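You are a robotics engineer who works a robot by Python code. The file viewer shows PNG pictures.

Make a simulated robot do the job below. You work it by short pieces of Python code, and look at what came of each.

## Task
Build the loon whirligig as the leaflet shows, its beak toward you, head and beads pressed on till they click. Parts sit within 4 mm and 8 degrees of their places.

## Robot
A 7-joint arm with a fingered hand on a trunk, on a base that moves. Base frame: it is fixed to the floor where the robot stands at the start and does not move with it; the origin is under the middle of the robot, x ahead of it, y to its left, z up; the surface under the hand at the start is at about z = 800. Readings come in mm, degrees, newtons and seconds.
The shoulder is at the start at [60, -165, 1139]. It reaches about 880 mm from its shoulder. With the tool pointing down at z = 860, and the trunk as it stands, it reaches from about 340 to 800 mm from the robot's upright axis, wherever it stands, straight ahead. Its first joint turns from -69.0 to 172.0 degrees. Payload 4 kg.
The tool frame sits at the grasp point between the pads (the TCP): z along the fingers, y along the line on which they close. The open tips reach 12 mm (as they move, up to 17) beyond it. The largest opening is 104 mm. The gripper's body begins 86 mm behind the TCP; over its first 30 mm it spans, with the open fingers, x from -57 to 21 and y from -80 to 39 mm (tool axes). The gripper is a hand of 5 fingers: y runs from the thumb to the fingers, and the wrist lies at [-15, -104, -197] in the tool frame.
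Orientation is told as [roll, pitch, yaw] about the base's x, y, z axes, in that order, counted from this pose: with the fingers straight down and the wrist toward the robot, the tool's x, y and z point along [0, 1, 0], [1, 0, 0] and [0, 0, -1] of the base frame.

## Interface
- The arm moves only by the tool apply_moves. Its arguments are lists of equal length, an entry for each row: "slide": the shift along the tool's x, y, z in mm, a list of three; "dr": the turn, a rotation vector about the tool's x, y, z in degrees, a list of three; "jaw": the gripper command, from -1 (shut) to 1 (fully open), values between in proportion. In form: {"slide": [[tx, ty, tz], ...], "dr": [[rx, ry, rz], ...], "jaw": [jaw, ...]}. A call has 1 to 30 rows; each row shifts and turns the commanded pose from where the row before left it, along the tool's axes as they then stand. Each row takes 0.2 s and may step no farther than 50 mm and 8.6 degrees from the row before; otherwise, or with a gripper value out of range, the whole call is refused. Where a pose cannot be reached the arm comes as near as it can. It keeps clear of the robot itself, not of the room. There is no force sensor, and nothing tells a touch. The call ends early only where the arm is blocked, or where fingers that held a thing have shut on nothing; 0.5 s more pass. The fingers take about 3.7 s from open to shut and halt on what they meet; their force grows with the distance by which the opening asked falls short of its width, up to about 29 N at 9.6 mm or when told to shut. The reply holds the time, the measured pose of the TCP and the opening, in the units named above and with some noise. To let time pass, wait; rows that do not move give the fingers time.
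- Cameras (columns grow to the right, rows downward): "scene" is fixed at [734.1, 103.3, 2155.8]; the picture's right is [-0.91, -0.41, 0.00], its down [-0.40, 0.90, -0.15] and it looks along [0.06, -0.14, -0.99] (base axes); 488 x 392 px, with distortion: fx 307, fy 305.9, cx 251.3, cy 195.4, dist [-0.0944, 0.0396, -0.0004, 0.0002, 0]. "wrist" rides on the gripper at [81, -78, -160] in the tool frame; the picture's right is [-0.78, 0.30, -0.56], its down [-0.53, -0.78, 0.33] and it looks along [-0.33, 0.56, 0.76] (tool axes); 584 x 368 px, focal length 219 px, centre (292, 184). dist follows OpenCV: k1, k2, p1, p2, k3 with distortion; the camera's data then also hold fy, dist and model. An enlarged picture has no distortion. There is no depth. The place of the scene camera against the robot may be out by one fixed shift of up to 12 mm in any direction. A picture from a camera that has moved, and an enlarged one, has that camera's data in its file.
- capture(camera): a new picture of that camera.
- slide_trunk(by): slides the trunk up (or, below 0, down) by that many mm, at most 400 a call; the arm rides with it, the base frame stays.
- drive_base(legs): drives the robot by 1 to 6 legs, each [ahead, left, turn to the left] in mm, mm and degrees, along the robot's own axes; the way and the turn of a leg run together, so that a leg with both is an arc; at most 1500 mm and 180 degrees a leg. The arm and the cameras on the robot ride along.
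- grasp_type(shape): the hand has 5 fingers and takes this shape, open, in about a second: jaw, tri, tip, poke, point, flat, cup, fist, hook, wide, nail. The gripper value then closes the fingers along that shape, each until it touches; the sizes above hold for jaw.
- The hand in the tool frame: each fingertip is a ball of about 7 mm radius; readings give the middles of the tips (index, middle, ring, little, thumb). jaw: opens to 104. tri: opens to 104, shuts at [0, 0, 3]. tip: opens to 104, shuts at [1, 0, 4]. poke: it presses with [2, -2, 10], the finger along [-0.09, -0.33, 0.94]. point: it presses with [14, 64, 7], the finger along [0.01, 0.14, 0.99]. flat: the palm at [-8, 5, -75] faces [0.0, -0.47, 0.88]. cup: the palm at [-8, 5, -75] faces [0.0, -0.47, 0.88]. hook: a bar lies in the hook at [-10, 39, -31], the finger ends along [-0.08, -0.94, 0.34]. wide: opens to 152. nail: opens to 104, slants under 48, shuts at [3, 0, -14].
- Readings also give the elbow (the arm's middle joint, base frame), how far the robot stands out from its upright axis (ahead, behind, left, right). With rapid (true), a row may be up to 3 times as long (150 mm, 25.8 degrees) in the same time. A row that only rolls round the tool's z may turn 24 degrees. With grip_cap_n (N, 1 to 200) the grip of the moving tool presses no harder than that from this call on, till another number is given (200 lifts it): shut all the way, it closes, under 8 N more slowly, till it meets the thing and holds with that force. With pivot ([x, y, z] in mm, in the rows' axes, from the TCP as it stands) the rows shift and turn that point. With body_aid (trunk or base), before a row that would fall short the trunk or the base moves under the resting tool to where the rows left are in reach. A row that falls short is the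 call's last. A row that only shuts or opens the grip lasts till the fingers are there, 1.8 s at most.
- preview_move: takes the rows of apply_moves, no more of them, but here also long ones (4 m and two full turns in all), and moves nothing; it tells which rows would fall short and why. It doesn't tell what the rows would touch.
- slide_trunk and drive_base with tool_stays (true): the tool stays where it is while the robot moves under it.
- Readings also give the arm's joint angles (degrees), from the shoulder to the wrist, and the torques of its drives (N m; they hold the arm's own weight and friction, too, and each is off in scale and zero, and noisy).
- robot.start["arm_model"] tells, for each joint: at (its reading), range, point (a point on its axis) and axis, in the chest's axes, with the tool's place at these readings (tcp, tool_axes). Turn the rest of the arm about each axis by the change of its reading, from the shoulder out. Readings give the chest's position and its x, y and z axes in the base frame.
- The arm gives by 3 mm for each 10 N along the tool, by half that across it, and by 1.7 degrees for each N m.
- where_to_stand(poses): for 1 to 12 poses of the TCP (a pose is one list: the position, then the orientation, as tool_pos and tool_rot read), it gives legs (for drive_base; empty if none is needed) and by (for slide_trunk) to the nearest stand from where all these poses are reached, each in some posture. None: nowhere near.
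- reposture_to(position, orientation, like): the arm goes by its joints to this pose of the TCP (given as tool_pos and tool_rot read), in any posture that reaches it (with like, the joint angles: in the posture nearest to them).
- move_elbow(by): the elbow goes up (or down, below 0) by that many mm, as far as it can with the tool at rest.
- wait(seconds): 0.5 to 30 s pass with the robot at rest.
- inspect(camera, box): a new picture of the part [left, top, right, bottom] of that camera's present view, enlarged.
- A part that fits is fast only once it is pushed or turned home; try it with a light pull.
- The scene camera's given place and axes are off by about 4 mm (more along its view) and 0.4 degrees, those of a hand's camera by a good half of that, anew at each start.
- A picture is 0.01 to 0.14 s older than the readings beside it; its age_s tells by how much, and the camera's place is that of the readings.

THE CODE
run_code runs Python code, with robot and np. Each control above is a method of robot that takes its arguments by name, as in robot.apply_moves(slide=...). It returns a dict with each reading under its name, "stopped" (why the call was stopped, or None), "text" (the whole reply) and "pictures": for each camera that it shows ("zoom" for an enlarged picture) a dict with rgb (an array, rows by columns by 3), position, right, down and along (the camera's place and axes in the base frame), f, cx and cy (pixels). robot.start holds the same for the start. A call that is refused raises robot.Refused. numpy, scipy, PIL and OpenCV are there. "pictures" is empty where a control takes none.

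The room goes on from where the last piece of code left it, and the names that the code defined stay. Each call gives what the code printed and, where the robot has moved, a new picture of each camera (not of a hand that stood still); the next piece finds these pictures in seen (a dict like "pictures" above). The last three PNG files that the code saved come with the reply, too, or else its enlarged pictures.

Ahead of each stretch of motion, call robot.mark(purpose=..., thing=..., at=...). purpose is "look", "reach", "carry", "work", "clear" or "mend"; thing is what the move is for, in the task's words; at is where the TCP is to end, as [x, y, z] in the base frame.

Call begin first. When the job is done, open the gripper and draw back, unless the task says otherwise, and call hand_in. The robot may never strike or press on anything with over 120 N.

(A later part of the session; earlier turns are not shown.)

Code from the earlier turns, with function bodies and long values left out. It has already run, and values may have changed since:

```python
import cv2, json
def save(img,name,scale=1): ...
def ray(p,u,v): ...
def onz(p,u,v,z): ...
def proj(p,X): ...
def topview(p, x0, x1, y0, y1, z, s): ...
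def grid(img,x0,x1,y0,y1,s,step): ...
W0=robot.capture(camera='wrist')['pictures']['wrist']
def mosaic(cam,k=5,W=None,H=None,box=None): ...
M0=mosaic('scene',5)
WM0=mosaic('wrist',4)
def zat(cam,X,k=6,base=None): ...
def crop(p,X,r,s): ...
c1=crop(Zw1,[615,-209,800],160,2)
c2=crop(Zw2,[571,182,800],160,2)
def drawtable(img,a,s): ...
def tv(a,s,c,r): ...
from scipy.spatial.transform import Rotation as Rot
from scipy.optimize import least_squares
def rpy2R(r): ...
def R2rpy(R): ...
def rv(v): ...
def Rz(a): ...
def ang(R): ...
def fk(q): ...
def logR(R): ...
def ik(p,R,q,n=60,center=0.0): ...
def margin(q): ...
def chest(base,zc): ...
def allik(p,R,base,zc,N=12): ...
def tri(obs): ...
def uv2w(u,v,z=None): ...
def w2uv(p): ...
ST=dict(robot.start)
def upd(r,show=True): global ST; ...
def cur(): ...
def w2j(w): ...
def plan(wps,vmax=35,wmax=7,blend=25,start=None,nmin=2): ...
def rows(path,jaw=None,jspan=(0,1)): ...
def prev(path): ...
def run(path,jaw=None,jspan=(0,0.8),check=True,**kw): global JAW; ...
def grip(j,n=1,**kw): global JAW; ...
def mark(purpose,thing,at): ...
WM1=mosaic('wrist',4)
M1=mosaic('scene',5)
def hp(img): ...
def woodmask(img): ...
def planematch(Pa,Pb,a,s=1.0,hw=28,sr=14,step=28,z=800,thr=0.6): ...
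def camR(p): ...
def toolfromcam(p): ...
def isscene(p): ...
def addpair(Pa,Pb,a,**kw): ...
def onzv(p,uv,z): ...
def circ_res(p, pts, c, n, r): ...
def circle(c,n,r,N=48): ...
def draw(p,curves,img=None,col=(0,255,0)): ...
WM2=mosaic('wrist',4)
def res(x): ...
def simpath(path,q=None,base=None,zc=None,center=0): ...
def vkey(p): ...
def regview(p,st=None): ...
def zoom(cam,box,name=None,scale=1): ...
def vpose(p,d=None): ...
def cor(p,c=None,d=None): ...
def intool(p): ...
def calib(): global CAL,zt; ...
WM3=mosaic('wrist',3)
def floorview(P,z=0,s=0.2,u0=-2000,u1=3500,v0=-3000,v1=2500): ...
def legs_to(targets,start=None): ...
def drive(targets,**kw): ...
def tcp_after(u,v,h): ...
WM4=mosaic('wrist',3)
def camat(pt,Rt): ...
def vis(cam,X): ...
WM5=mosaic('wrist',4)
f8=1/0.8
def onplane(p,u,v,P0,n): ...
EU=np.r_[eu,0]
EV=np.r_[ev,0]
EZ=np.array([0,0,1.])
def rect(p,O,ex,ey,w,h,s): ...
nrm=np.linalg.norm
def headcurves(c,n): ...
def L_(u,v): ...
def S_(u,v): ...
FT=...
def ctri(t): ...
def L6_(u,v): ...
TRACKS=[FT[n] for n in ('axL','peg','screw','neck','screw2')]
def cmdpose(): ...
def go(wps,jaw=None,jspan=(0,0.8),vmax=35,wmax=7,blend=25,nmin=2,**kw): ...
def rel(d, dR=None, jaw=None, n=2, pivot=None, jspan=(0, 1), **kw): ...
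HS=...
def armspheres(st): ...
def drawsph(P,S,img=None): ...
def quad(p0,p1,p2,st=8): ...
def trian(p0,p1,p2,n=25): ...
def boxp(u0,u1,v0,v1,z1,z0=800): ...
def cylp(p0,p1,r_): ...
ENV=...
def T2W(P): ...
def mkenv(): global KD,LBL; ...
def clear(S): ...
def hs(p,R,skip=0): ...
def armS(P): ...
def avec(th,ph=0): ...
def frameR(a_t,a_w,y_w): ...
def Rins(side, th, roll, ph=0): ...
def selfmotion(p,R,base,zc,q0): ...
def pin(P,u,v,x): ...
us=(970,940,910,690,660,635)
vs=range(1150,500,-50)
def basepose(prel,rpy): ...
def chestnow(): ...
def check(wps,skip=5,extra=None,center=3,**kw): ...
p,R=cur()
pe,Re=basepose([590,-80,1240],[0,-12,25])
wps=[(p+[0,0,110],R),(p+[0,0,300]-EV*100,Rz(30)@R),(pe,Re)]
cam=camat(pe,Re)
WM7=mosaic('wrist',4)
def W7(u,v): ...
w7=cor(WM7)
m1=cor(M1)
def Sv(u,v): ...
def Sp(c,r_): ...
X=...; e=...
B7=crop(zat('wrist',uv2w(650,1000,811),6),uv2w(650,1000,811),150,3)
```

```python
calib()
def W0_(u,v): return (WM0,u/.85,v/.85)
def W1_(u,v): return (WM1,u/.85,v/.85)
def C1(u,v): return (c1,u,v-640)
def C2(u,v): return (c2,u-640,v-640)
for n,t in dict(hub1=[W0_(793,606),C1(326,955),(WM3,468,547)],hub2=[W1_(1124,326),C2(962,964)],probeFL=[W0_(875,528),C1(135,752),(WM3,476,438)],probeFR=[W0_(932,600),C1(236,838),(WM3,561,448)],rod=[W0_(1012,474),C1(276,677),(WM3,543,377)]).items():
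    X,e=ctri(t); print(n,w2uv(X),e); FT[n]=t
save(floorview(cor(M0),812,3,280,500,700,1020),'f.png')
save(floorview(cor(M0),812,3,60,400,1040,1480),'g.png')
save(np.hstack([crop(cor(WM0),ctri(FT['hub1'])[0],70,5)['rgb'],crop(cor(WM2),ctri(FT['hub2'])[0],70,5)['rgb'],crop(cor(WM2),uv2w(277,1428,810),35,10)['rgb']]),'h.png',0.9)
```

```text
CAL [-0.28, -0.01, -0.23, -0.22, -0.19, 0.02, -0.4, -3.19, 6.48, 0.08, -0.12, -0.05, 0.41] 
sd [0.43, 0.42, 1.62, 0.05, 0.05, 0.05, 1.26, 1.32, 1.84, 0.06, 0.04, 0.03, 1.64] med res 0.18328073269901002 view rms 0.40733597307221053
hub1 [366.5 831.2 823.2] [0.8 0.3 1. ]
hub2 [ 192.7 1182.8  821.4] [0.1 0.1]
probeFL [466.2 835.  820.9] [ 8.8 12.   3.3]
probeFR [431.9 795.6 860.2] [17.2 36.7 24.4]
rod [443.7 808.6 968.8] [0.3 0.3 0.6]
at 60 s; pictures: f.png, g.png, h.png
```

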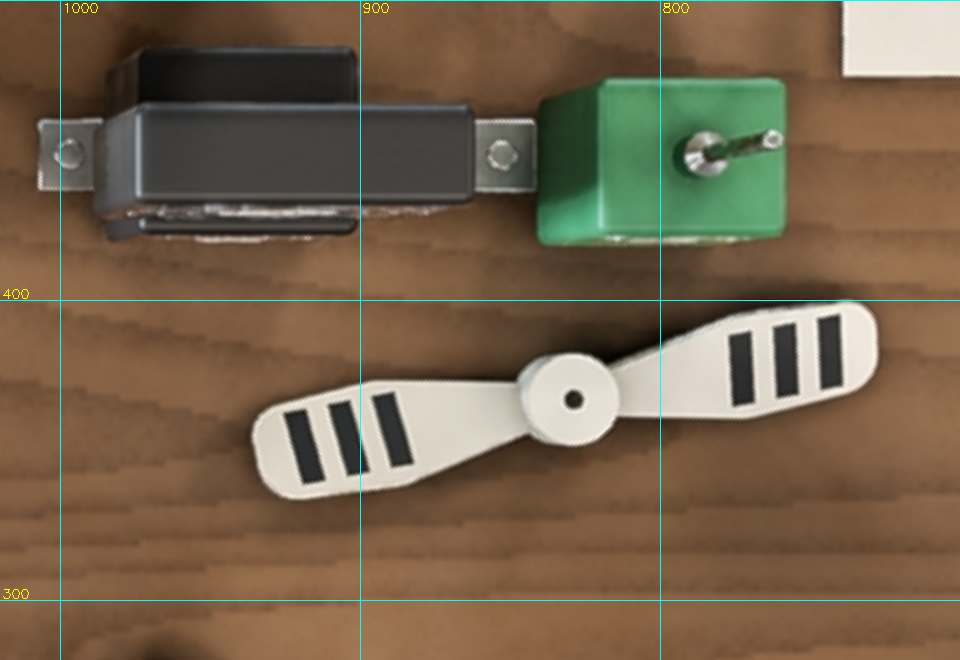

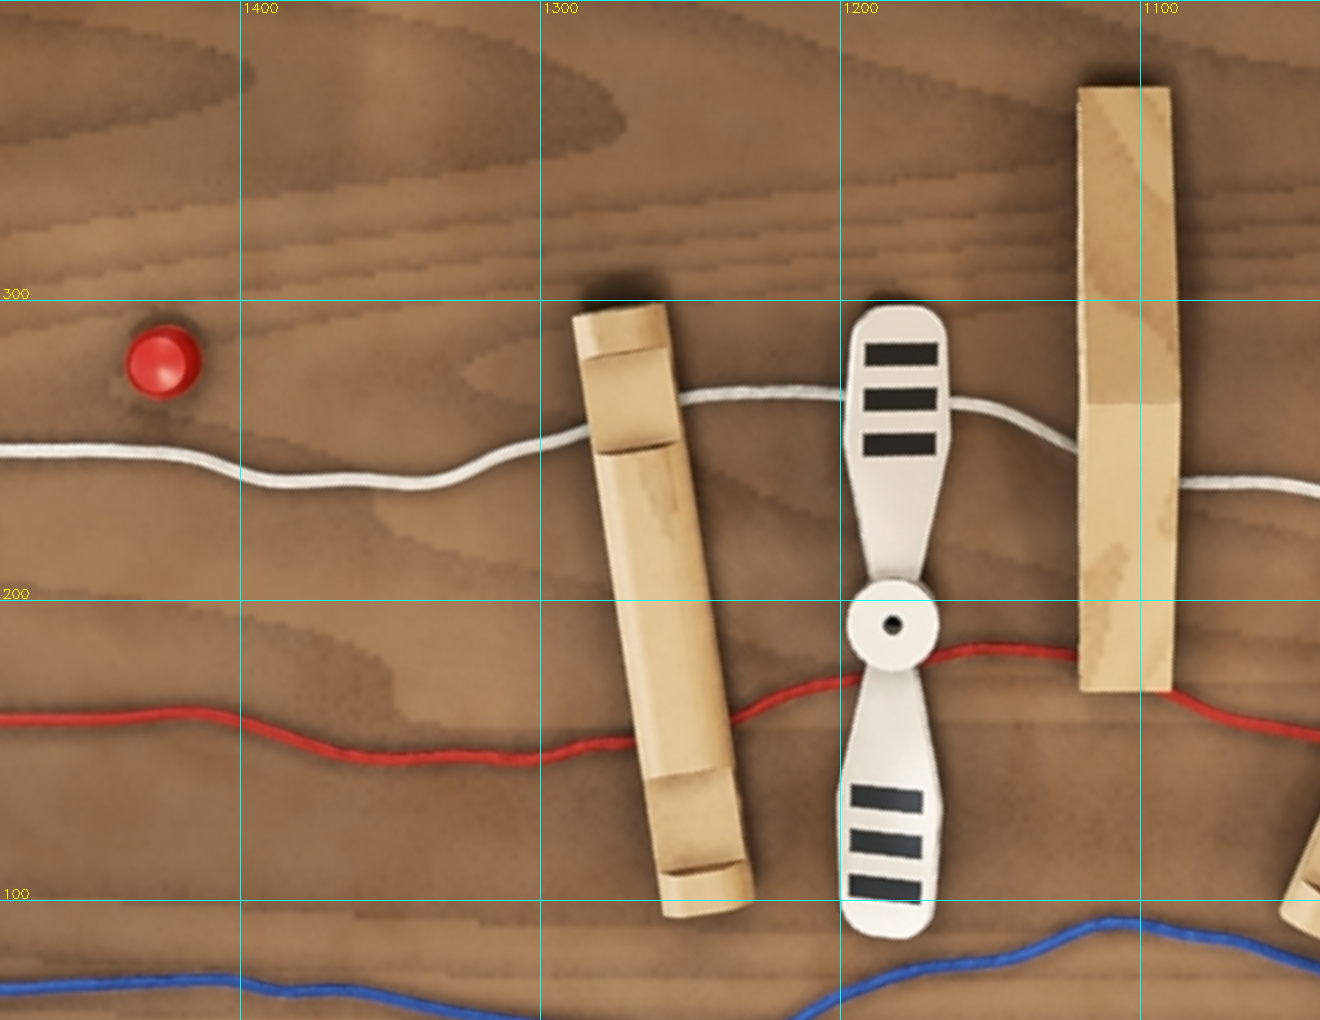

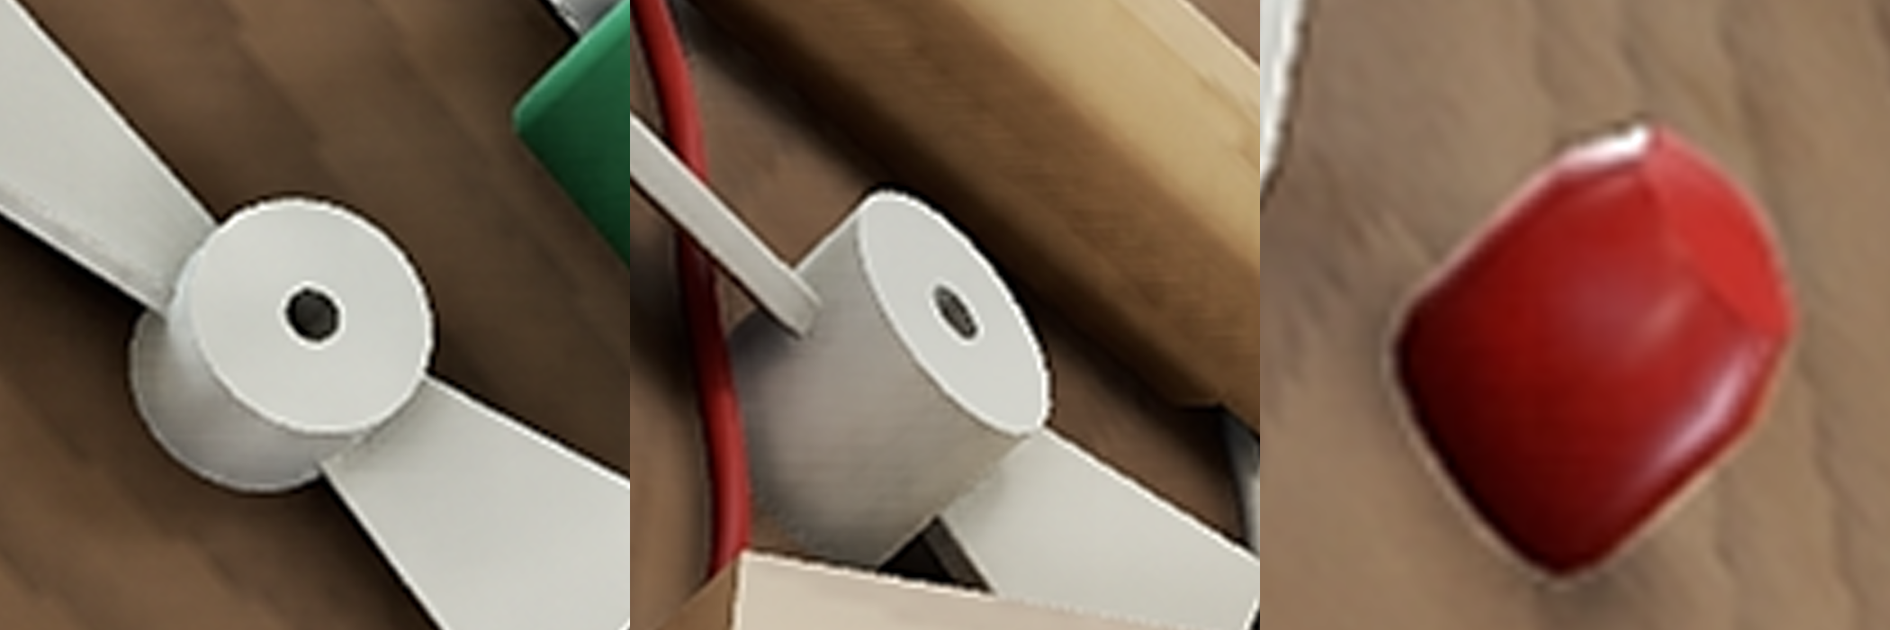

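```python
ENV['brood']=boxp(575,588,915,1354,1261); ENV['probe']=np.vstack([boxp(418.5,472,779,839,887),cylp((444,809,887),(444,809,969),4)]); ENV['fan']=np.vstack([boxp(420,480,912,985,860),boxp(426,460,888,992,955,860)])
ENV['leaf']=np.vstack([quad((1172,614,803),(1181,1037,803),(1023,614,1066)),quad((1168,614,803),(1177,1037,803),(1019,614,1064)),trian((1176,953,803),(1000,953,803),(1072,953,990)),trian((1172,700,803),(995,700,803),(1067,700,990))])
ENV['pleaf']=np.vstack([quad((697,628,803),(706,1050,803),(848,628,1067)),quad((701,628,803),(710,1050,803),(852,628,1065)),trian((710,963,803),(888,963,803),(815,963,990)),trian((704,709,803),(882,709,803),(809,709,990))])
ENV['roof']=np.vstack([quad((611,1131,805),(805,1136,805),(611,1255,875)),quad((611,1378,805),(805,1382,805),(611,1255,875))]); mkenv()
mark('reach','left wing',tcp_after(-330,1150,0))
r=drive([(1610,0,160),(1190,-430,80),(0,-430,80),(-430,0,0),(-330,1150,0)])
print(ST['chest axes'])
WM8=mosaic('wrist',4); addpair(WM8,M0,(150,950,-700,700)); save(WM8['rgb'],'w.png',0.6)
```

```text
[[-45.2, 1116.1, 0.0], [50.1, 650.9, -80.0], [208.1, 1171.7, 0.0], [171.8, 637.7, -80.0], [488.6, 1045.8, 0.0]]
{'stopped': None, 'time_s': 84.1, 'tool_pos': [651.2, 245.8, 1240.4], 'tool_rot': [0.0, -12.2, 25.6], 'grip_width': 60.6, 'joint angles': [80.9, 51.9, -77.6, 109.7, 58.3, -55.7, 39.2], 'elbow': [349.7, -96.0, 1370.1], 'robot x, y, heading': [64.3, 322.5, 0.1], 'chest position': [55.0, 333.6, 1401.0]}
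EXTRA {'cut short': 'leg 2, 4'}
base uv [-334.8 1140.5    0.1] tool uv [ 242.8 1269.9 1240.4]
[[1.0, 0.0039, 0.0079], [-0.0039, 1.0, -0.008], [-0.008, 0.008, 0.9999]]
matches 59 [ 0.6 -1.4  0. ]
at 84 s; pictures: scene, wrist, w.png
```

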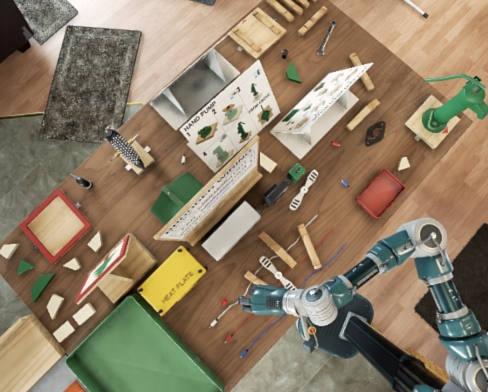

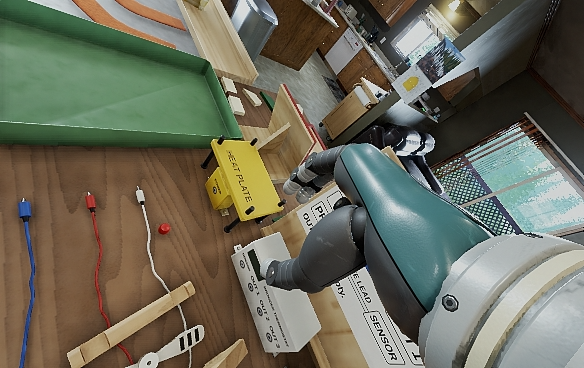

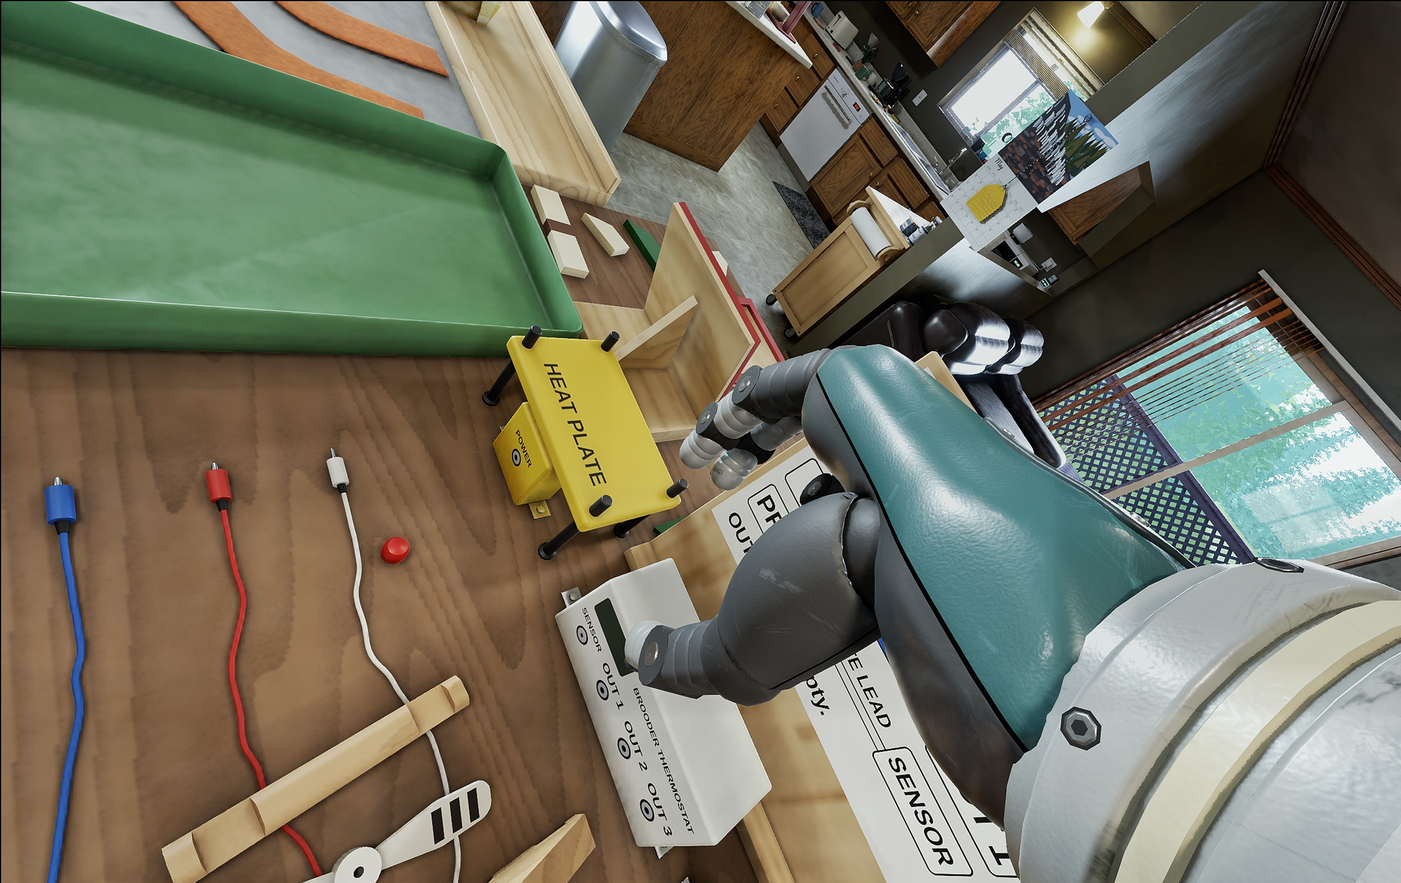

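```python
calib()
FT['hub2'].append((WM8,358/.6,872/.6)); X,e=ctri(FT['hub2']); print(w2uv(X),e); HUB2=X
RG2=rpy2R([0,0,69])
wps=[(np.r_[X[:2],940],RG2),(np.r_[X[:2],848],RG2)]
check(wps); print(clear(hs(np.r_[X[:2],816],RG2,3)))
mark('reach','left wing',np.r_[X[:2],816])
r=go(wps,jaw=w2j(44))
def tz(k=4,s=3,X=(0,0,10)):
    u,v=proj(intool(W0),X)[0]; z=zoom('wrist',[u-292/k,v-184/k,u+292/k,v+184/k])
    q=dict(z); q['rgb']=cv2.warpAffine(z['rgb'],np.array([[s,0,0],[0,s,0]],float),(int(584*s),int(368*s)),flags=cv2.INTER_CUBIC); q['f']=z['f']*s; q['cx']=z['cx']*s; q['cy']=z['cy']*s
    return q
def hubcurves(c,n): return [circle(c,n,15),circle(c,n,3.3),circle(np.array(c)-22*np.array(n),n,15)]
G1=tz(5,2.5,(0,0,25)); save(draw(cor(G1),hubcurves(X,EZ)),'g.png')
```

```text
CAL [-0.34, 0.14, -0.5, -0.2, -0.18, 0.01, -0.73, -2.1, 6.21, 0.04, -0.14, -0.06, 0.6] 
sd [0.42, 0.4, 1.47, 0.04, 0.04, 0.05, 1.12, 1.06, 1.59, 0.05, 0.04, 0.03, 1.53] med res 0.17209323607453547 view rms 0.3902567248005388
[ 192.9 1182.7  821.7] [0.2 0.  0.3]
14 rows: every row is in reach
hand [282, 285, 289, 292, 265, 234, 203, 173, 144, 114, 85, 55, 38, 30] (30.1, 13, 'gable')
arm (182.2, 0, 'gable') margin 31 q end [ 47.9  44.6 -86.3  73.1 107.6 -31.2 -65.2]
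(16.0, 0, 'table')
{'stopped': None, 'time_s': 88.3, 'tool_pos': [575.4, 182.0, 848.1], 'tool_rot': [-0.1, 0.0, 68.9], 'grip_width': 44.2, 'joint angles': [46.6, 41.2, -83.5, 67.3, 108.5, -34.0, -68.0], 'elbow': [320.2, -50.5, 1215.5], 'robot x, y, heading': [64.4, 322.6, 0.1], 'chest position': [54.7, 333.6, 1401.1]}
EXTRA {"joints allow a turn about the tool's z of": [10.0, -110.0]}
tool uv [ 193.5 1184.   848.1] err uv [0.6 1.2 0.1] rot err [-0.  -0.1 -0.1]
at 88 s; pictures: scene, wrist, g.png
```

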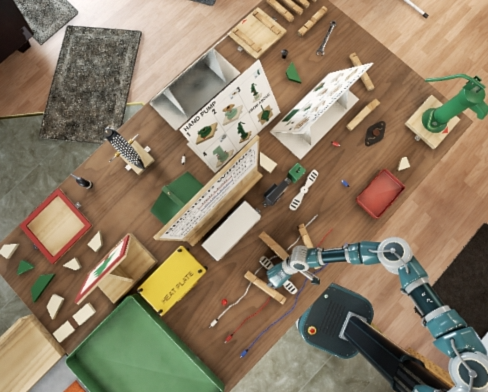

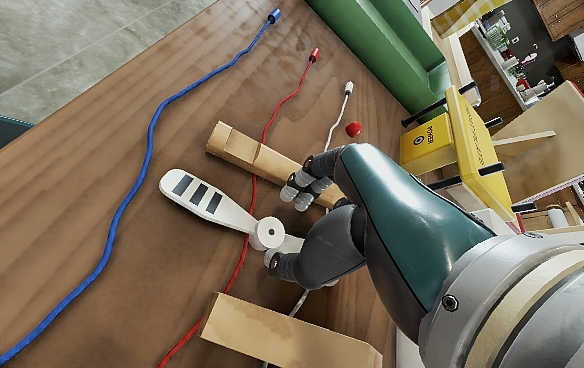

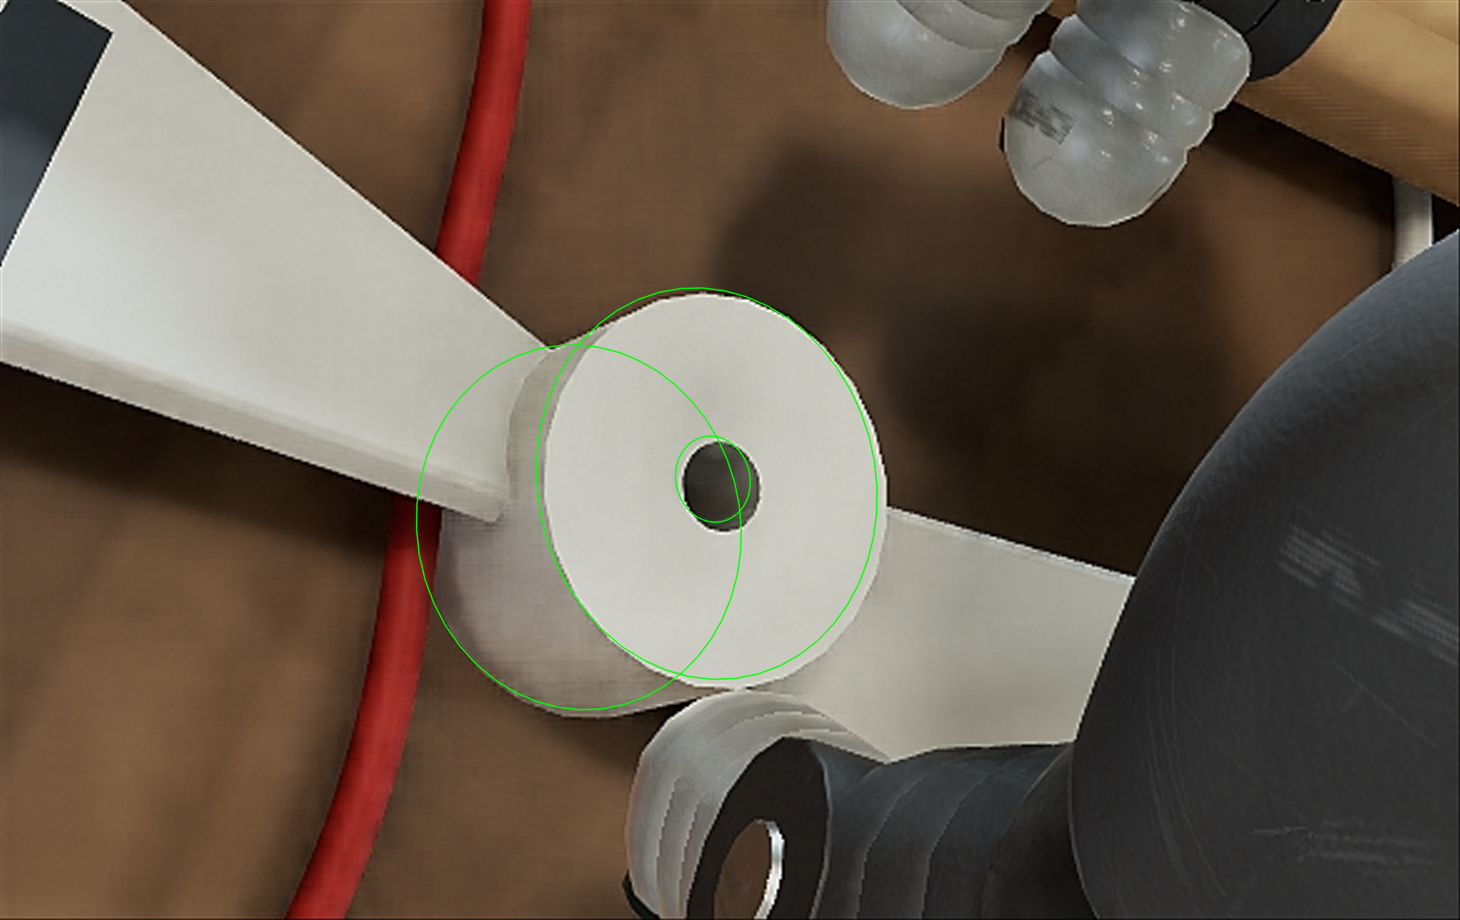

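```python
FT['hub2'].append((G1,721,486)); TRACKS.append(FT['hub2'])
X=onz(cor(G1),721,486,822.3); print(w2uv(X))
r=go([(np.r_[X[:2],815.8],RG2)],vmax=15)
G2=tz(5,2.5)
r=grip(-1)
G3=tz(5,2.5); G3w=tz(2.2,2,(35,0,5))
save(np.vstack([G2['rgb'],G3['rgb']]),'g.png',0.8); save(G3w['rgb'],'g2.png')
```

```text
[ 193.5 1182.3  822.3]
{'stopped': None, 'time_s': 89.6, 'tool_pos': [575.1, 181.6, 816.3], 'tool_rot': [-0.1, 0.0, 68.9], 'grip_width': 44.2, 'joint angles': [43.8, 37.1, -82.0, 59.4, 112.7, -34.1, -75.8], 'elbow': [323.4, -32.7, 1199.8], 'robot x, y, heading': [64.4, 322.6, 0.1], 'chest position': [54.6, 333.7, 1401.3]}
EXTRA {"joints allow a turn about the tool's z of": [10.0, -60.0]}
tool uv [ 193.4 1183.5  816.3] err uv [-0.2  1.2  0.5] rot err [-0.  -0.1 -0.1]
{'stopped': None, 'time_s': 91.3, 'tool_pos': [575.1, 181.3, 816.6], 'tool_rot': [-0.1, 0.0, 68.9], 'grip_width': 19.2, 'joint angles': [43.8, 37.2, -82.0, 59.5, 112.7, -34.1, -75.7], 'elbow': [325.0, -32.4, 1200.9], 'robot x, y, heading': [64.4, 322.6, 0.1], 'chest position': [54.5, 333.7, 1401.3]}
EXTRA {"joints allow a turn about the tool's z of": [10.0, -60.0]}
[[9.1, 18.7, 3.8], [-9.9, 13.9, 2.9], [-26.2, -6.6, -60.5], [-36.0, -6.6, -66.0], [-1.2, -17.9, 1.6]]
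at 91 s; pictures: scene, wrist, g.png, g2.png
```

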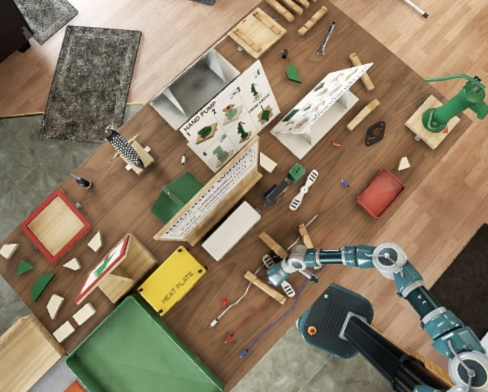

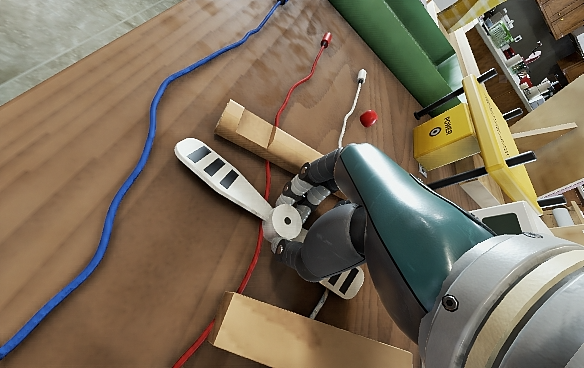

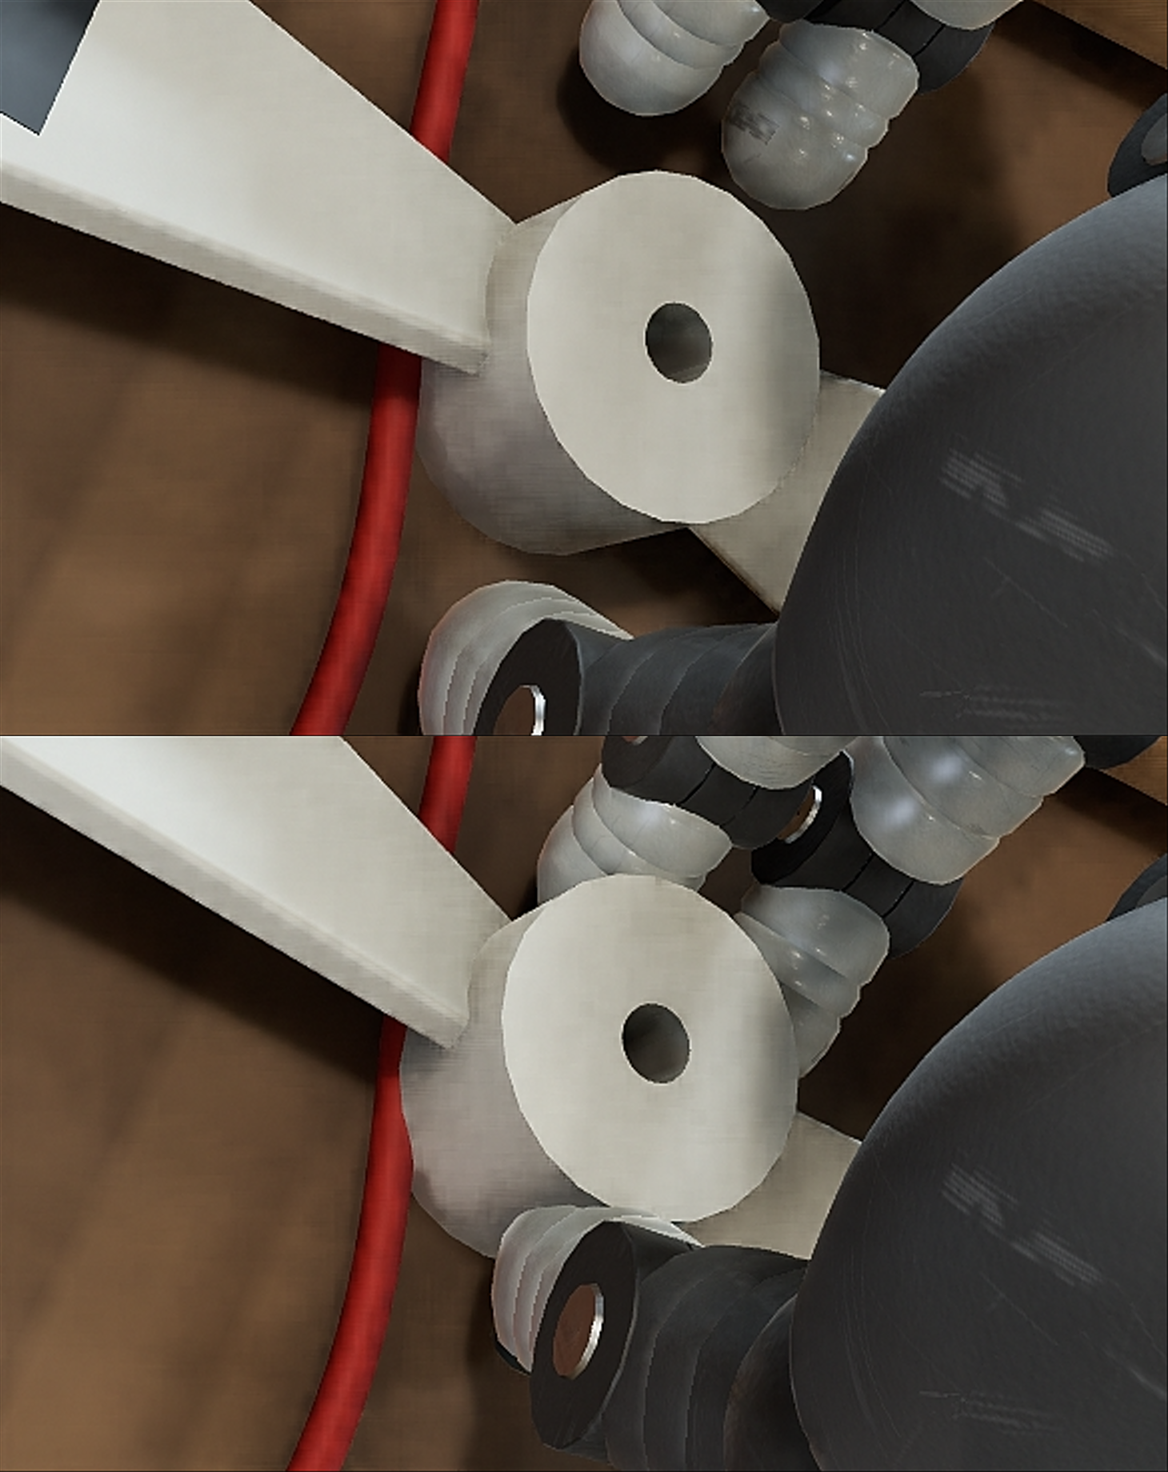

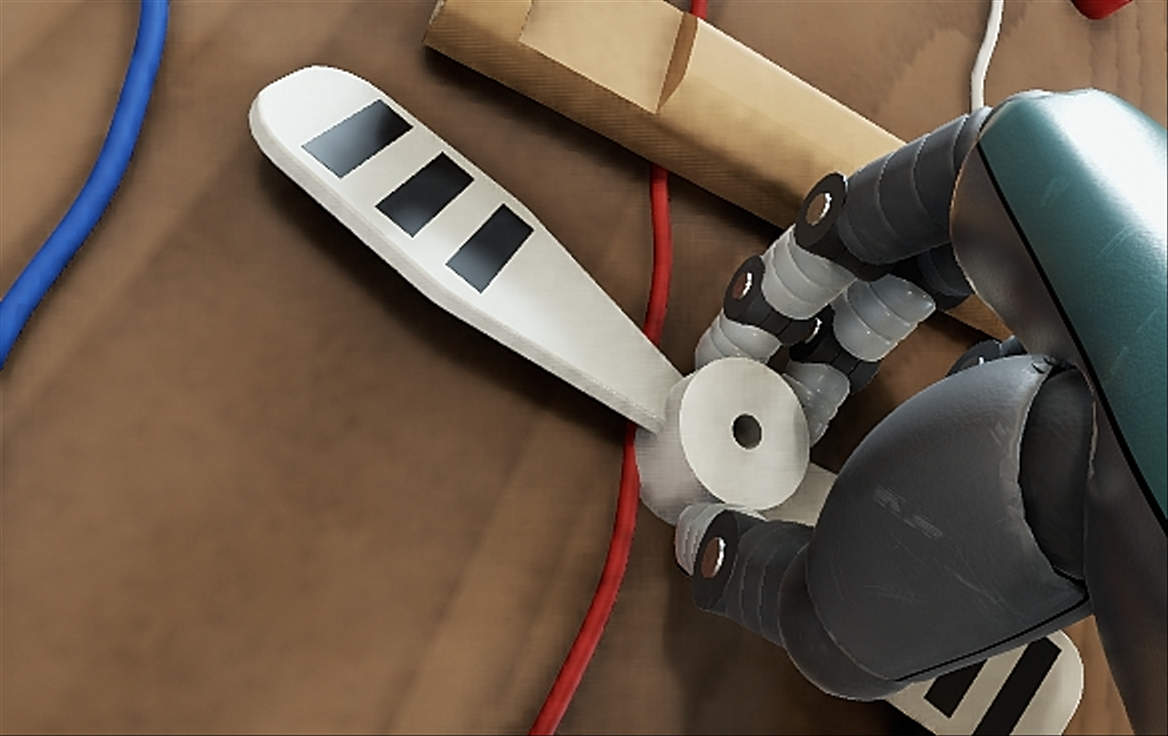

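```python
from scipy.ndimage import map_coordinates
def edgefit(pics,model,x0,sig,ws=(25,12,6,4),gmin=2.5,verbose=True):
    # model(x,i)->(points Nx3, tangents Nx3) for picture i
    x=np.array(x0,float); x0=x.copy(); sig=np.array(sig,float); free=sig>0
    ims=[cv2.GaussianBlur(P['rgb'].astype(np.float32),(0,0),1.2) for P in pics]
    for w in ws:
        obs=[]
        for i,(P,im) in enumerate(zip(pics,ims)):
            X,T=model(x,i); U=proj(P,X); t=proj(P,X+0.05*T)-U; t/=nrm(t,axis=1)[:,None]+1e-12; nn=np.c_[-t[:,1],t[:,0]]
            ss=np.arange(-w,w+0.01,0.5); Q=U[:,None]+ss[None,:,None]*nn[:,None]
            pr_=np.mean([np.stack([map_coordinates(im[...,c],[Q[...,1]+o*t[:,1:],Q[...,0]+o*t[:,:1]],order=1,mode='nearest') for c in range(3)],-1) for o in (-2,0,2)],0)
            g=nrm(np.gradient(pr_,0.5,axis=1),axis=2)/1.73
            j=np.argmax(g*np.exp(-0.5*(ss/w)**2),1); gj=g[np.arange(len(j)),j]
            ok=(j>0)&(j<len(ss)-1)&(gj>gmin)&(U[:,0]>3)&(U[:,1]>3)&(U[:,0]<im.shape[1]-4)&(U[:,1]<im.shape[0]-4)
            jj=np.clip(j,1,len(ss)-2); ar=np.arange(len(j)); a_,b_,c_=g[ar,jj-1],g[ar,jj],g[ar,jj+1]
            off=np.clip(0.5*(a_-c_)/np.minimum(a_-2*b_+c_,-1e-6),-1,1)*0.5
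            obs.append((ok,U+nn*(ss[j]+off)[:,None],nn))
        def res(y):
            xx=x0.copy(); xx[free]=y; o=[]
            for i,(P,(ok,E,nn)) in enumerate(zip(pics,obs)): o.append(np.sum((proj(P,model(xx,i)[0])-E)*nn,1)[ok])
            o=np.concatenate(o); fs=max(1,w/5); o=np.sign(o)*fs*np.sqrt(np.log1p((o/fs)**2)+1e-18)
            return np.r_[o,(y-x0[free])/sig[free]]
        s=least_squares(res,x[free]); x[free]=s.x
    if verbose: print('edges',[(int(o[0].sum()),len(o[0])) for o in obs],'med px',round(float(np.median(np.abs(s.fun[:-free.sum()]))),2))
    return x
def dots(P,X,img=None,col=(0,255,0)):
    img=(P['rgb'] if img is None else img).copy()
    for u,v in proj(P,X): 
        if abs(u)<1e4 and abs(v)<1e4: cv2.circle(img,(int(round(u*16)),int(round(v*16))),20,col,-1,cv2.LINE_AA,4)
    return img
def seg(p0,p1,n):
    p0=np.array(p0,float);p1=np.array(p1,float); t=np.linspace(0.12,0.88,n)[:,None]; return p0+(p1-p0)*t,np.tile((p1-p0)/nrm(p1-p0),(n,1))
def arc(z,r_,a0=0,a1=360,n=40):
    th=np.radians(np.linspace(a0,a1,n,endpoint=False)); return np.c_[r_*np.cos(th),r_*np.sin(th),np.full(n,z)],np.c_[-np.sin(th),np.cos(th),np.zeros(n)]
def cat(L): return np.vstack([l[0] for l in L]),np.vstack([l[1] for l in L])
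def wingshape(sp,stripes=(1,),hub=True,far=False):
    R_,rh,be,h0,r0,dr,wd,hw=sp; L=[arc(0,R_,n=48),arc(0,rh,n=20)] if hub else []
    for sg in stripes+((-1,) if far else ()):
        f=lambda r_,w_:np.array([sg*r_,sg*w_*np.cos(np.radians(be)),-11+w_*np.sin(np.radians(be))])+h0*np.array([0,-sg*np.sin(np.radians(be)),np.cos(np.radians(be))])
        for i in (range(3) if sg in stripes else (2,)):
            a_,b_=r0+dr*i-wd/2,r0+dr*i+wd/2
            L+=[seg(f(a_,-hw),f(a_,hw),6),seg(f(b_,-hw),f(b_,hw),6),seg(f(a_,hw),f(b_,hw),3),seg(f(a_,-hw),f(b_,-hw),3)]
    return cat(L)
def place(sh,p,R): return p+sh[0]@R.T,sh[1]@R.T
pics=[cor(c2),cor(WM8),cor(G1),cor(G2),cor(G3),cor(G3w)]
X3=onz(cor(G3),656/.8,1042/.8-920,822.4); Xs=onz(cor(G3w),358,138,813); y3=np.degrees(np.arctan2(*(Xs-X3)[1::-1])); print(X3,y3)
def wm(x,i):
    if i<4: return place(wingshape(x[:8],(1,-1) if i==0 else (-1,) if i==1 else ()),np.r_[x[13+2*i:15+2*i],x[8]],Rz(x[9]))
    return place(wingshape(x[:8],(1,) if i==5 else (),far=i==5),np.r_[x[10:12],x[8]],Rz(x[12])@rv([x[21],x[22],0]))
x0=np.r_[15,3.4,-25,2.3,75-15,15,8,13,822.4,159,X3[:2],y3,HUB2[:2],HUB2[:2],X[:2],X[:2],0,0]
x=edgefit(pics,wm,x0,[1,1,10,1,3,2,2,2,0.3,3,2,2,3]+[2]*8+[0.3,0.3],ws=(14,10,6,4,3)); print(np.round(x,2).tolist())
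save(np.vstack([dots(pics[5],wm(x,5)[0]),np.hstack([dots(pics[0],wm(x,0)[0]),np.zeros((640,528,3),np.uint8)])]),'g.png')
```

```text
[571.8 183.5 822.4] 149.89260057248157
edges [(176, 176), (103, 122), (68, 68), (65, 68), (67, 68), (127, 140)] med px 0.29
[14.99, 3.39, 22.73, 1.91, 59.1, 14.99, 7.9, 13.22, 822.68, 158.6, 571.56, 183.31, 148.93, 574.36, 180.74, 574.68, 180.67, 574.65, 180.32, 573.74, 180.72, 1.1, 0.94]
at 91 s; pictures: g.png
```

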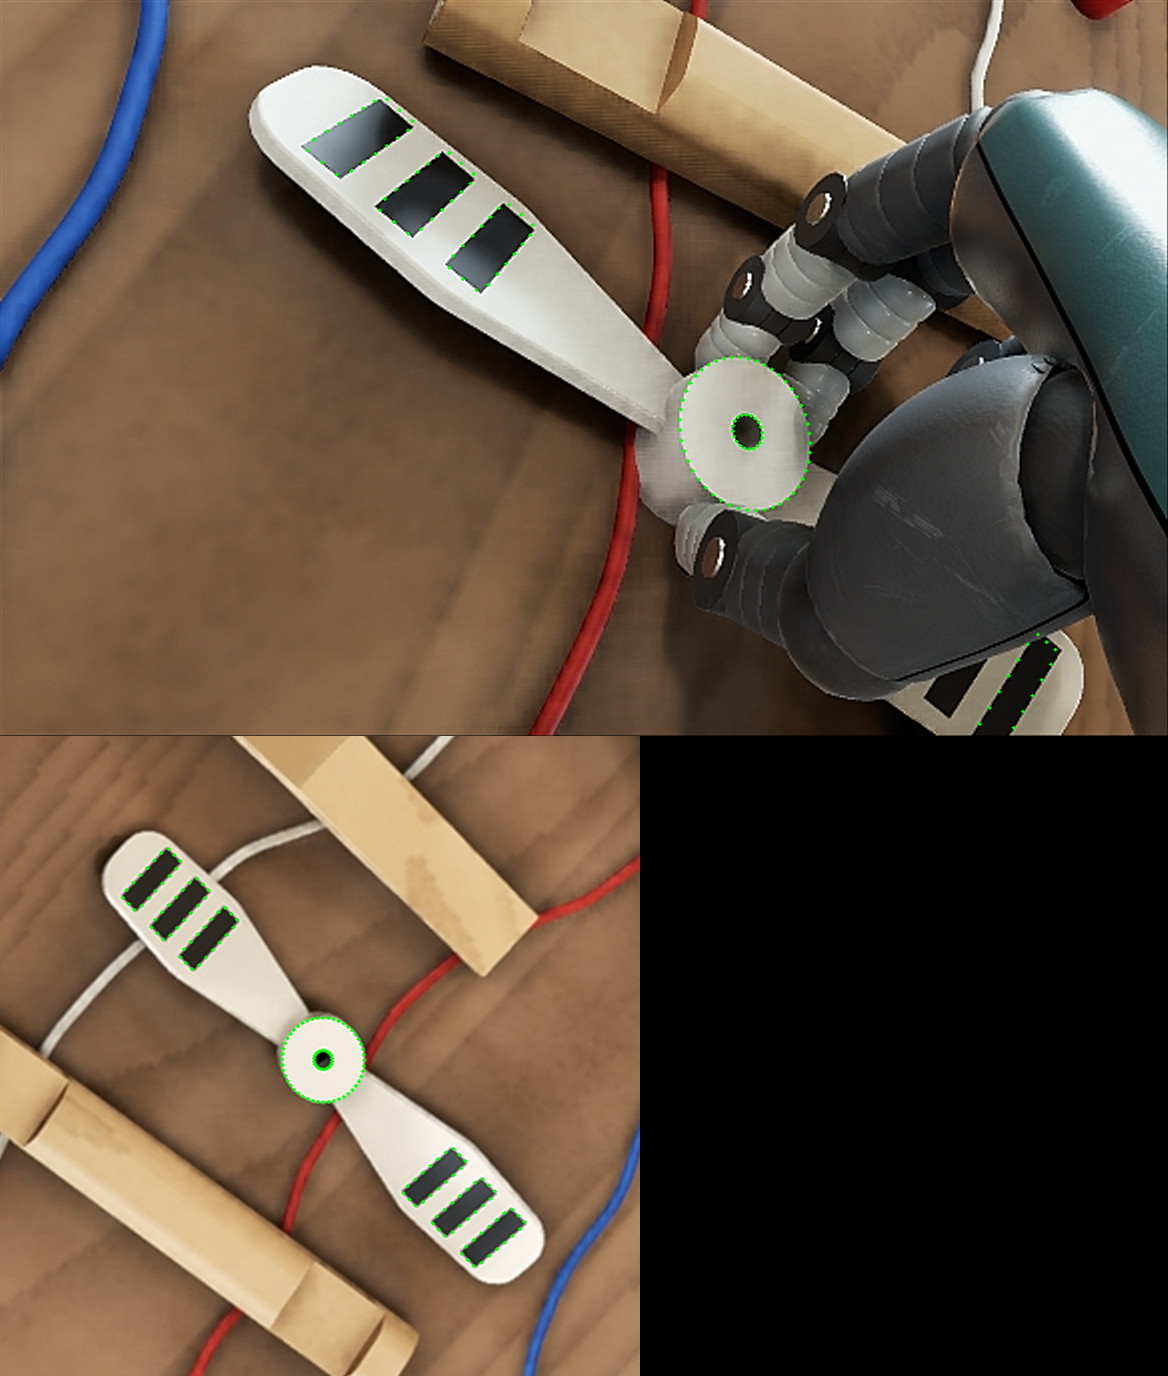

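```python
x[21:]=0
x=edgefit(pics,wm,x,[1,1,10,1,3,2,2,2,0.3,3,2,2,3]+[2]*8+[1,1],ws=(5,4,3)); print(np.round(x,2).tolist()); WSP=x[:8].copy()
pt,Rt=vpose(G3); WP=Rt.T@(np.r_[x[10:12],x[8]]-pt); WR=Rt.T@Rz(x[12])@rv([x[21],x[22],0]); print(WP,WR[:,2]*57.3)
def wingspheres(): return np.array([np.r_[WP+WR@[r_,0,-11],13] for r_ in range(-92,93,23)])
def evalpose(p,R,b,zc,q,q3=None):
    c,Rc=chest((*uv2w(b[0],b[1]),b[2]),zc); q=np.array(q,float)
    for i in range(4 if q3 is not None else 1):
        if q3 is not None: q[2]=q3
        q,e=ik(Rc.T@(p-c),Rc.T@R,q,n=25)
    return q,e,clear(armS(c+fk(q)[2]@Rc.T))[0]
print([(ro,clear(hs(uv2w(1019,1150,960.5),Rins(1,0,ro),5))) for ro in range(135,181,5)])
out=[]
for u in (1330,1380,1430):
  for v in (450,550,650,750):
    for h in (170,190,210,230):
      for zc in (1400,):
        m=[]
        for pv,ro in (((1019,1145,960.5),155),((1019,1194,960.5),155),((1019,1135,1040),140)):
            q,e,c=evalpose(uv2w(*pv),Rins(1,0,ro),(u,v,h),zc,[40,64,-115,56,86,-98,-96],-105); m.append((margin(q)-e,c,q))
        out.append((round(min(a_[0] for a_ in m)),round(min(a_[1] for a_ in m)),u,v,h,zc,np.round(m[0][2]).tolist()))
for o in sorted(out,reverse=True)[:12]: print(o)
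```

```text
edges [(176, 176), (103, 122), (68, 68), (65, 68), (68, 68), (134, 140)] med px 0.27
[14.99, 3.39, 24.82, 2.06, 59.06, 15.0, 7.91, 13.44, 822.81, 158.7, 571.47, 183.29, 149.28, 574.39, 180.73, 574.65, 180.69, 574.58, 180.29, 573.66, 180.69, 1.48, 1.04]
[ 3.5  0.6 -6.8] [  0.7   1.6 -57.3]
[(135, (-1.9, 23, 'leaf')), (140, (3.6, 23, 'leaf')), (145, (11.1, 23, 'leaf')), (150, (19.4, 23, 'leaf')), (155, (28.2, 23, 'leaf')), (160, (35.1, 22, 'pleaf')), (165, (31.3, 22, 'pleaf')), (170, (27.4, 22, 'pleaf')), (175, (24.1, 22, 'pleaf')), (180, (21.7, 22, 'pleaf'))]
(40, 25, 1380, 650, 210, 1400, [15.0, 78.0, -105.0, 73.0, 89.0, -73.0, -75.0])
(40, 24, 1430, 750, 230, 1400, [4.0, 77.0, -106.0, 71.0, 112.0, -65.0, -80.0])
(40, 13, 1330, 650, 210, 1400, [11.0, 79.0, -106.0, 80.0, 87.0, -69.0, -68.0])
(39, 17, 1330, 550, 210, 1400, [-1.0, 75.0, -106.0, 64.0, 95.0, -58.0, -81.0])
(39, 11, 1380, 750, 230, 1400, [2.0, 77.0, -106.0, 79.0, 109.0, -60.0, -72.0])
(39, 3, 1330, 650, 230, 1400, [-13.0, 70.0, -106.0, 73.0, 113.0, -46.0, -77.0])
(38, 32, 1430, 650, 210, 1400, [19.0, 76.0, -105.0, 63.0, 91.0, -77.0, -84.0])
(38, 29, 1380, 550, 210, 1400, [2.0, 73.0, -106.0, 55.0, 99.0, -62.0, -90.0])
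(36, 16, 1380, 650, 230, 1400, [-12.0, 71.0, -106.0, 65.0, 119.0, -51.0, -87.0])
(36, -2, 1330, 750, 230, 1400, [0.0, 76.0, -106.0, 86.0, 104.0, -56.0, -63.0])
(32, 32, 1330, 550, 190, 1400, [27.0, 76.0, -105.0, 69.0, 70.0, -82.0, -81.0])
(32, 10, 1330, 750, 210, 1400, [22.0, 78.0, -105.0, 90.0, 86.0, -81.0, -57.0])
at 91 s; pictures: none, as the robot has not moved
```

```python
def offline(wps,start,q,b,zc=1400,extra=None,center=3,**kw):
    path=plan(wps,start=start,**kw); c,Rc=chest((*uv2w(b[0],b[1]),b[2]),zc); o=[]
    for p,R in path[1:]:
        q,e=ik(Rc.T@(p-c),Rc.T@R,q,center=center,n=12); P=c+fk(q)[2]@Rc.T
        o.append((clear(hs(p,R,5)),clear(armS(P)),margin(q)-e,clear(np.c_[p+extra[:,:3]@R.T,extra[:,3]]) if extra is not None else (999,)))
    print(len(o),'hand',min(x[0] for x in o),'arm',min(x[1] for x in o),'margin',round(min(x[2] for x in o)),'held',min(x[3] for x in o),'q',q); return q
SB=(1390,610,200)
p,R=cur()
for prel,rp in (([380,-380,1240],[0,0,100]),([350,-300,1240],[0,0,120]),([350,-300,1240],[0,20,110])):
    pe,Re=basepose(prel,rp); wps=[(p+[0,0,120],R),(pe,Re)]
    q=offline(wps,(p,R),ST['joint angles'],w2uv(ST['robot x, y, heading']))
    ps=uv2w(SB[0],SB[1],0)+Rz(SB[2])@prel; Rs=Rz(SB[2])@rpy2R(rp); print(w2uv(ps),'turn',nrm(ang(Rs.T@Rins(1,0,160))))
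    Rm=rv(-EU*25)@Rins(1,0,160)
    offline([(uv2w(1015,1110,1100),Rm),(uv2w(1019,1140,960.5),Rins(1,0,160))],(ps,Rs),q,SB,extra=wingspheres())
```

```text
18 hand (20.7, 13, 'gable') arm (164.0, 0, 'gable') margin 18 held (999,) q [ 79.5  87.2 -70.   95.1 127.4 -97.5 -87.1]
[ 854.6  656.2 1240. ] turn 91.7154383305386
21 hand (-5.9, 5, 'leaf') arm (26.8, 0, 'pleaf') margin 7 held (15.8, 4, 'axle') q [  24.1   74.1 -104.1   64.9   80.2  -84.7  -85.5]
17 hand (20.7, 13, 'gable') arm (164.1, 0, 'gable') margin 16 held (999,) q [ 82.1  83.  -72.  108.4 128.9 -99.4 -88.8]
[ 929.   614.2 1240. ] turn 90.00002338397833
22 hand (-5.3, 5, 'leaf') arm (26.5, 0, 'pleaf') margin 6 held (15.8, 4, 'axle') q [  24.7   74.1 -105.1   64.9   80.5  -84.5  -85.5]
17 hand (20.7, 13, 'gable') arm (164.1, 0, 'gable') margin 20 held (999,) q [ 91.   84.  -76.6 121.3 112.8 -95.2 -69.8]
[ 929.   614.2 1240. ] turn 83.58310549664525
22 hand (-5.3, 5, 'leaf') arm (26.2, 0, 'pleaf') margin 8 held (15.8, 4, 'axle') q [  28.6   73.7 -110.6   64.9   82.3  -83.3  -85.3]
at 91 s; pictures: none, as the robot has not moved
```

```python
def wingfit(name='g.png',far=True,ws=(24,14,8,5,3)):
    global WP,WR
    pics=[intool(tz(5,2.5)),intool(tz(2.2,2,(35,0,5)))]; R1=WR.copy()
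    m=lambda x,i: place(wingshape(WSP,(1,) if i else (),far=far and i==1),x[:3],rv(x[3:])@R1)
    x=edgefit(pics,m,np.r_[WP,0,0,0],[3]*3+[5]*3,ws=ws); WP=x[:3]; WR=rv(x[3:])@R1
    print('wing in hand',np.round(WP,2).tolist(),'axis',WR[:,2]*57.3,'blade',WR[:,0]*57.3)
    save(np.hstack([dots(pics[0],m(x,0)[0])[100:836,400:1150],dots(pics[1],m(x,1)[0])]),name,0.8)
pe,Re=basepose([380,-380,1235],[10,0,90]); wps=[(p+[0,0,130],R),(pe,Re)]
check(wps,extra=wingspheres())
mark('carry','left wing',pe)
r=go(wps); print(r['fingertips'])
wingfit()
```

```text
18 rows: every row is in reach
hand [19, 29, 55, 82, 108, 131, 154, 177, 202, 226, 250, 276, 300, 304, 310, 319, 326, 330] (19.2, 13, 'gable')
arm (163.6, 0, 'gable') margin 16 q end [ 76.7  86.6 -71.4  91.5 128.  -98.8 -77. ]
held [7, 24, 33, 49, 70, 89, 109, 131, 154, 178, 201, 214, 230, 248, 268, 288, 302, 309] (7.8, 8, 'table')
{'stopped': None, 'time_s': 95.4, 'tool_pos': [444.7, -56.3, 1234.1], 'tool_rot': [9.8, 0.2, 90.3], 'grip_width': 16.3, 'joint angles': [77.8, 82.9, -73.3, 88.0, 126.8, -98.8, -77.2], 'elbow': [188.5, -178.2, 1392.1], 'robot x, y, heading': [64.4, 322.6, 0.1], 'chest position': [52.4, 331.0, 1401.3]}
EXTRA {"joints allow a turn about the tool's z of": [150.0, -30.0]}
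tool uv [ 152.5  915.3 1234.1] err uv [-0.5  0.3 -0.9] rot err [-0.1 -0.3  0.2]
[[10.0, 18.4, 3.6], [-8.8, 13.1, 2.2], [-24.6, -4.4, -65.7], [-36.3, -5.2, -70.4], [-1.7, -16.6, 2.0]]
edges [(58, 68), (131, 140)] med px 0.36
wing in hand [6.08, 0.71, -6.4] axis [ -0.5   3.  -57.2] blade [56.9  6.5 -0.2]
at 95 s; pictures: scene, wrist, g.png
```

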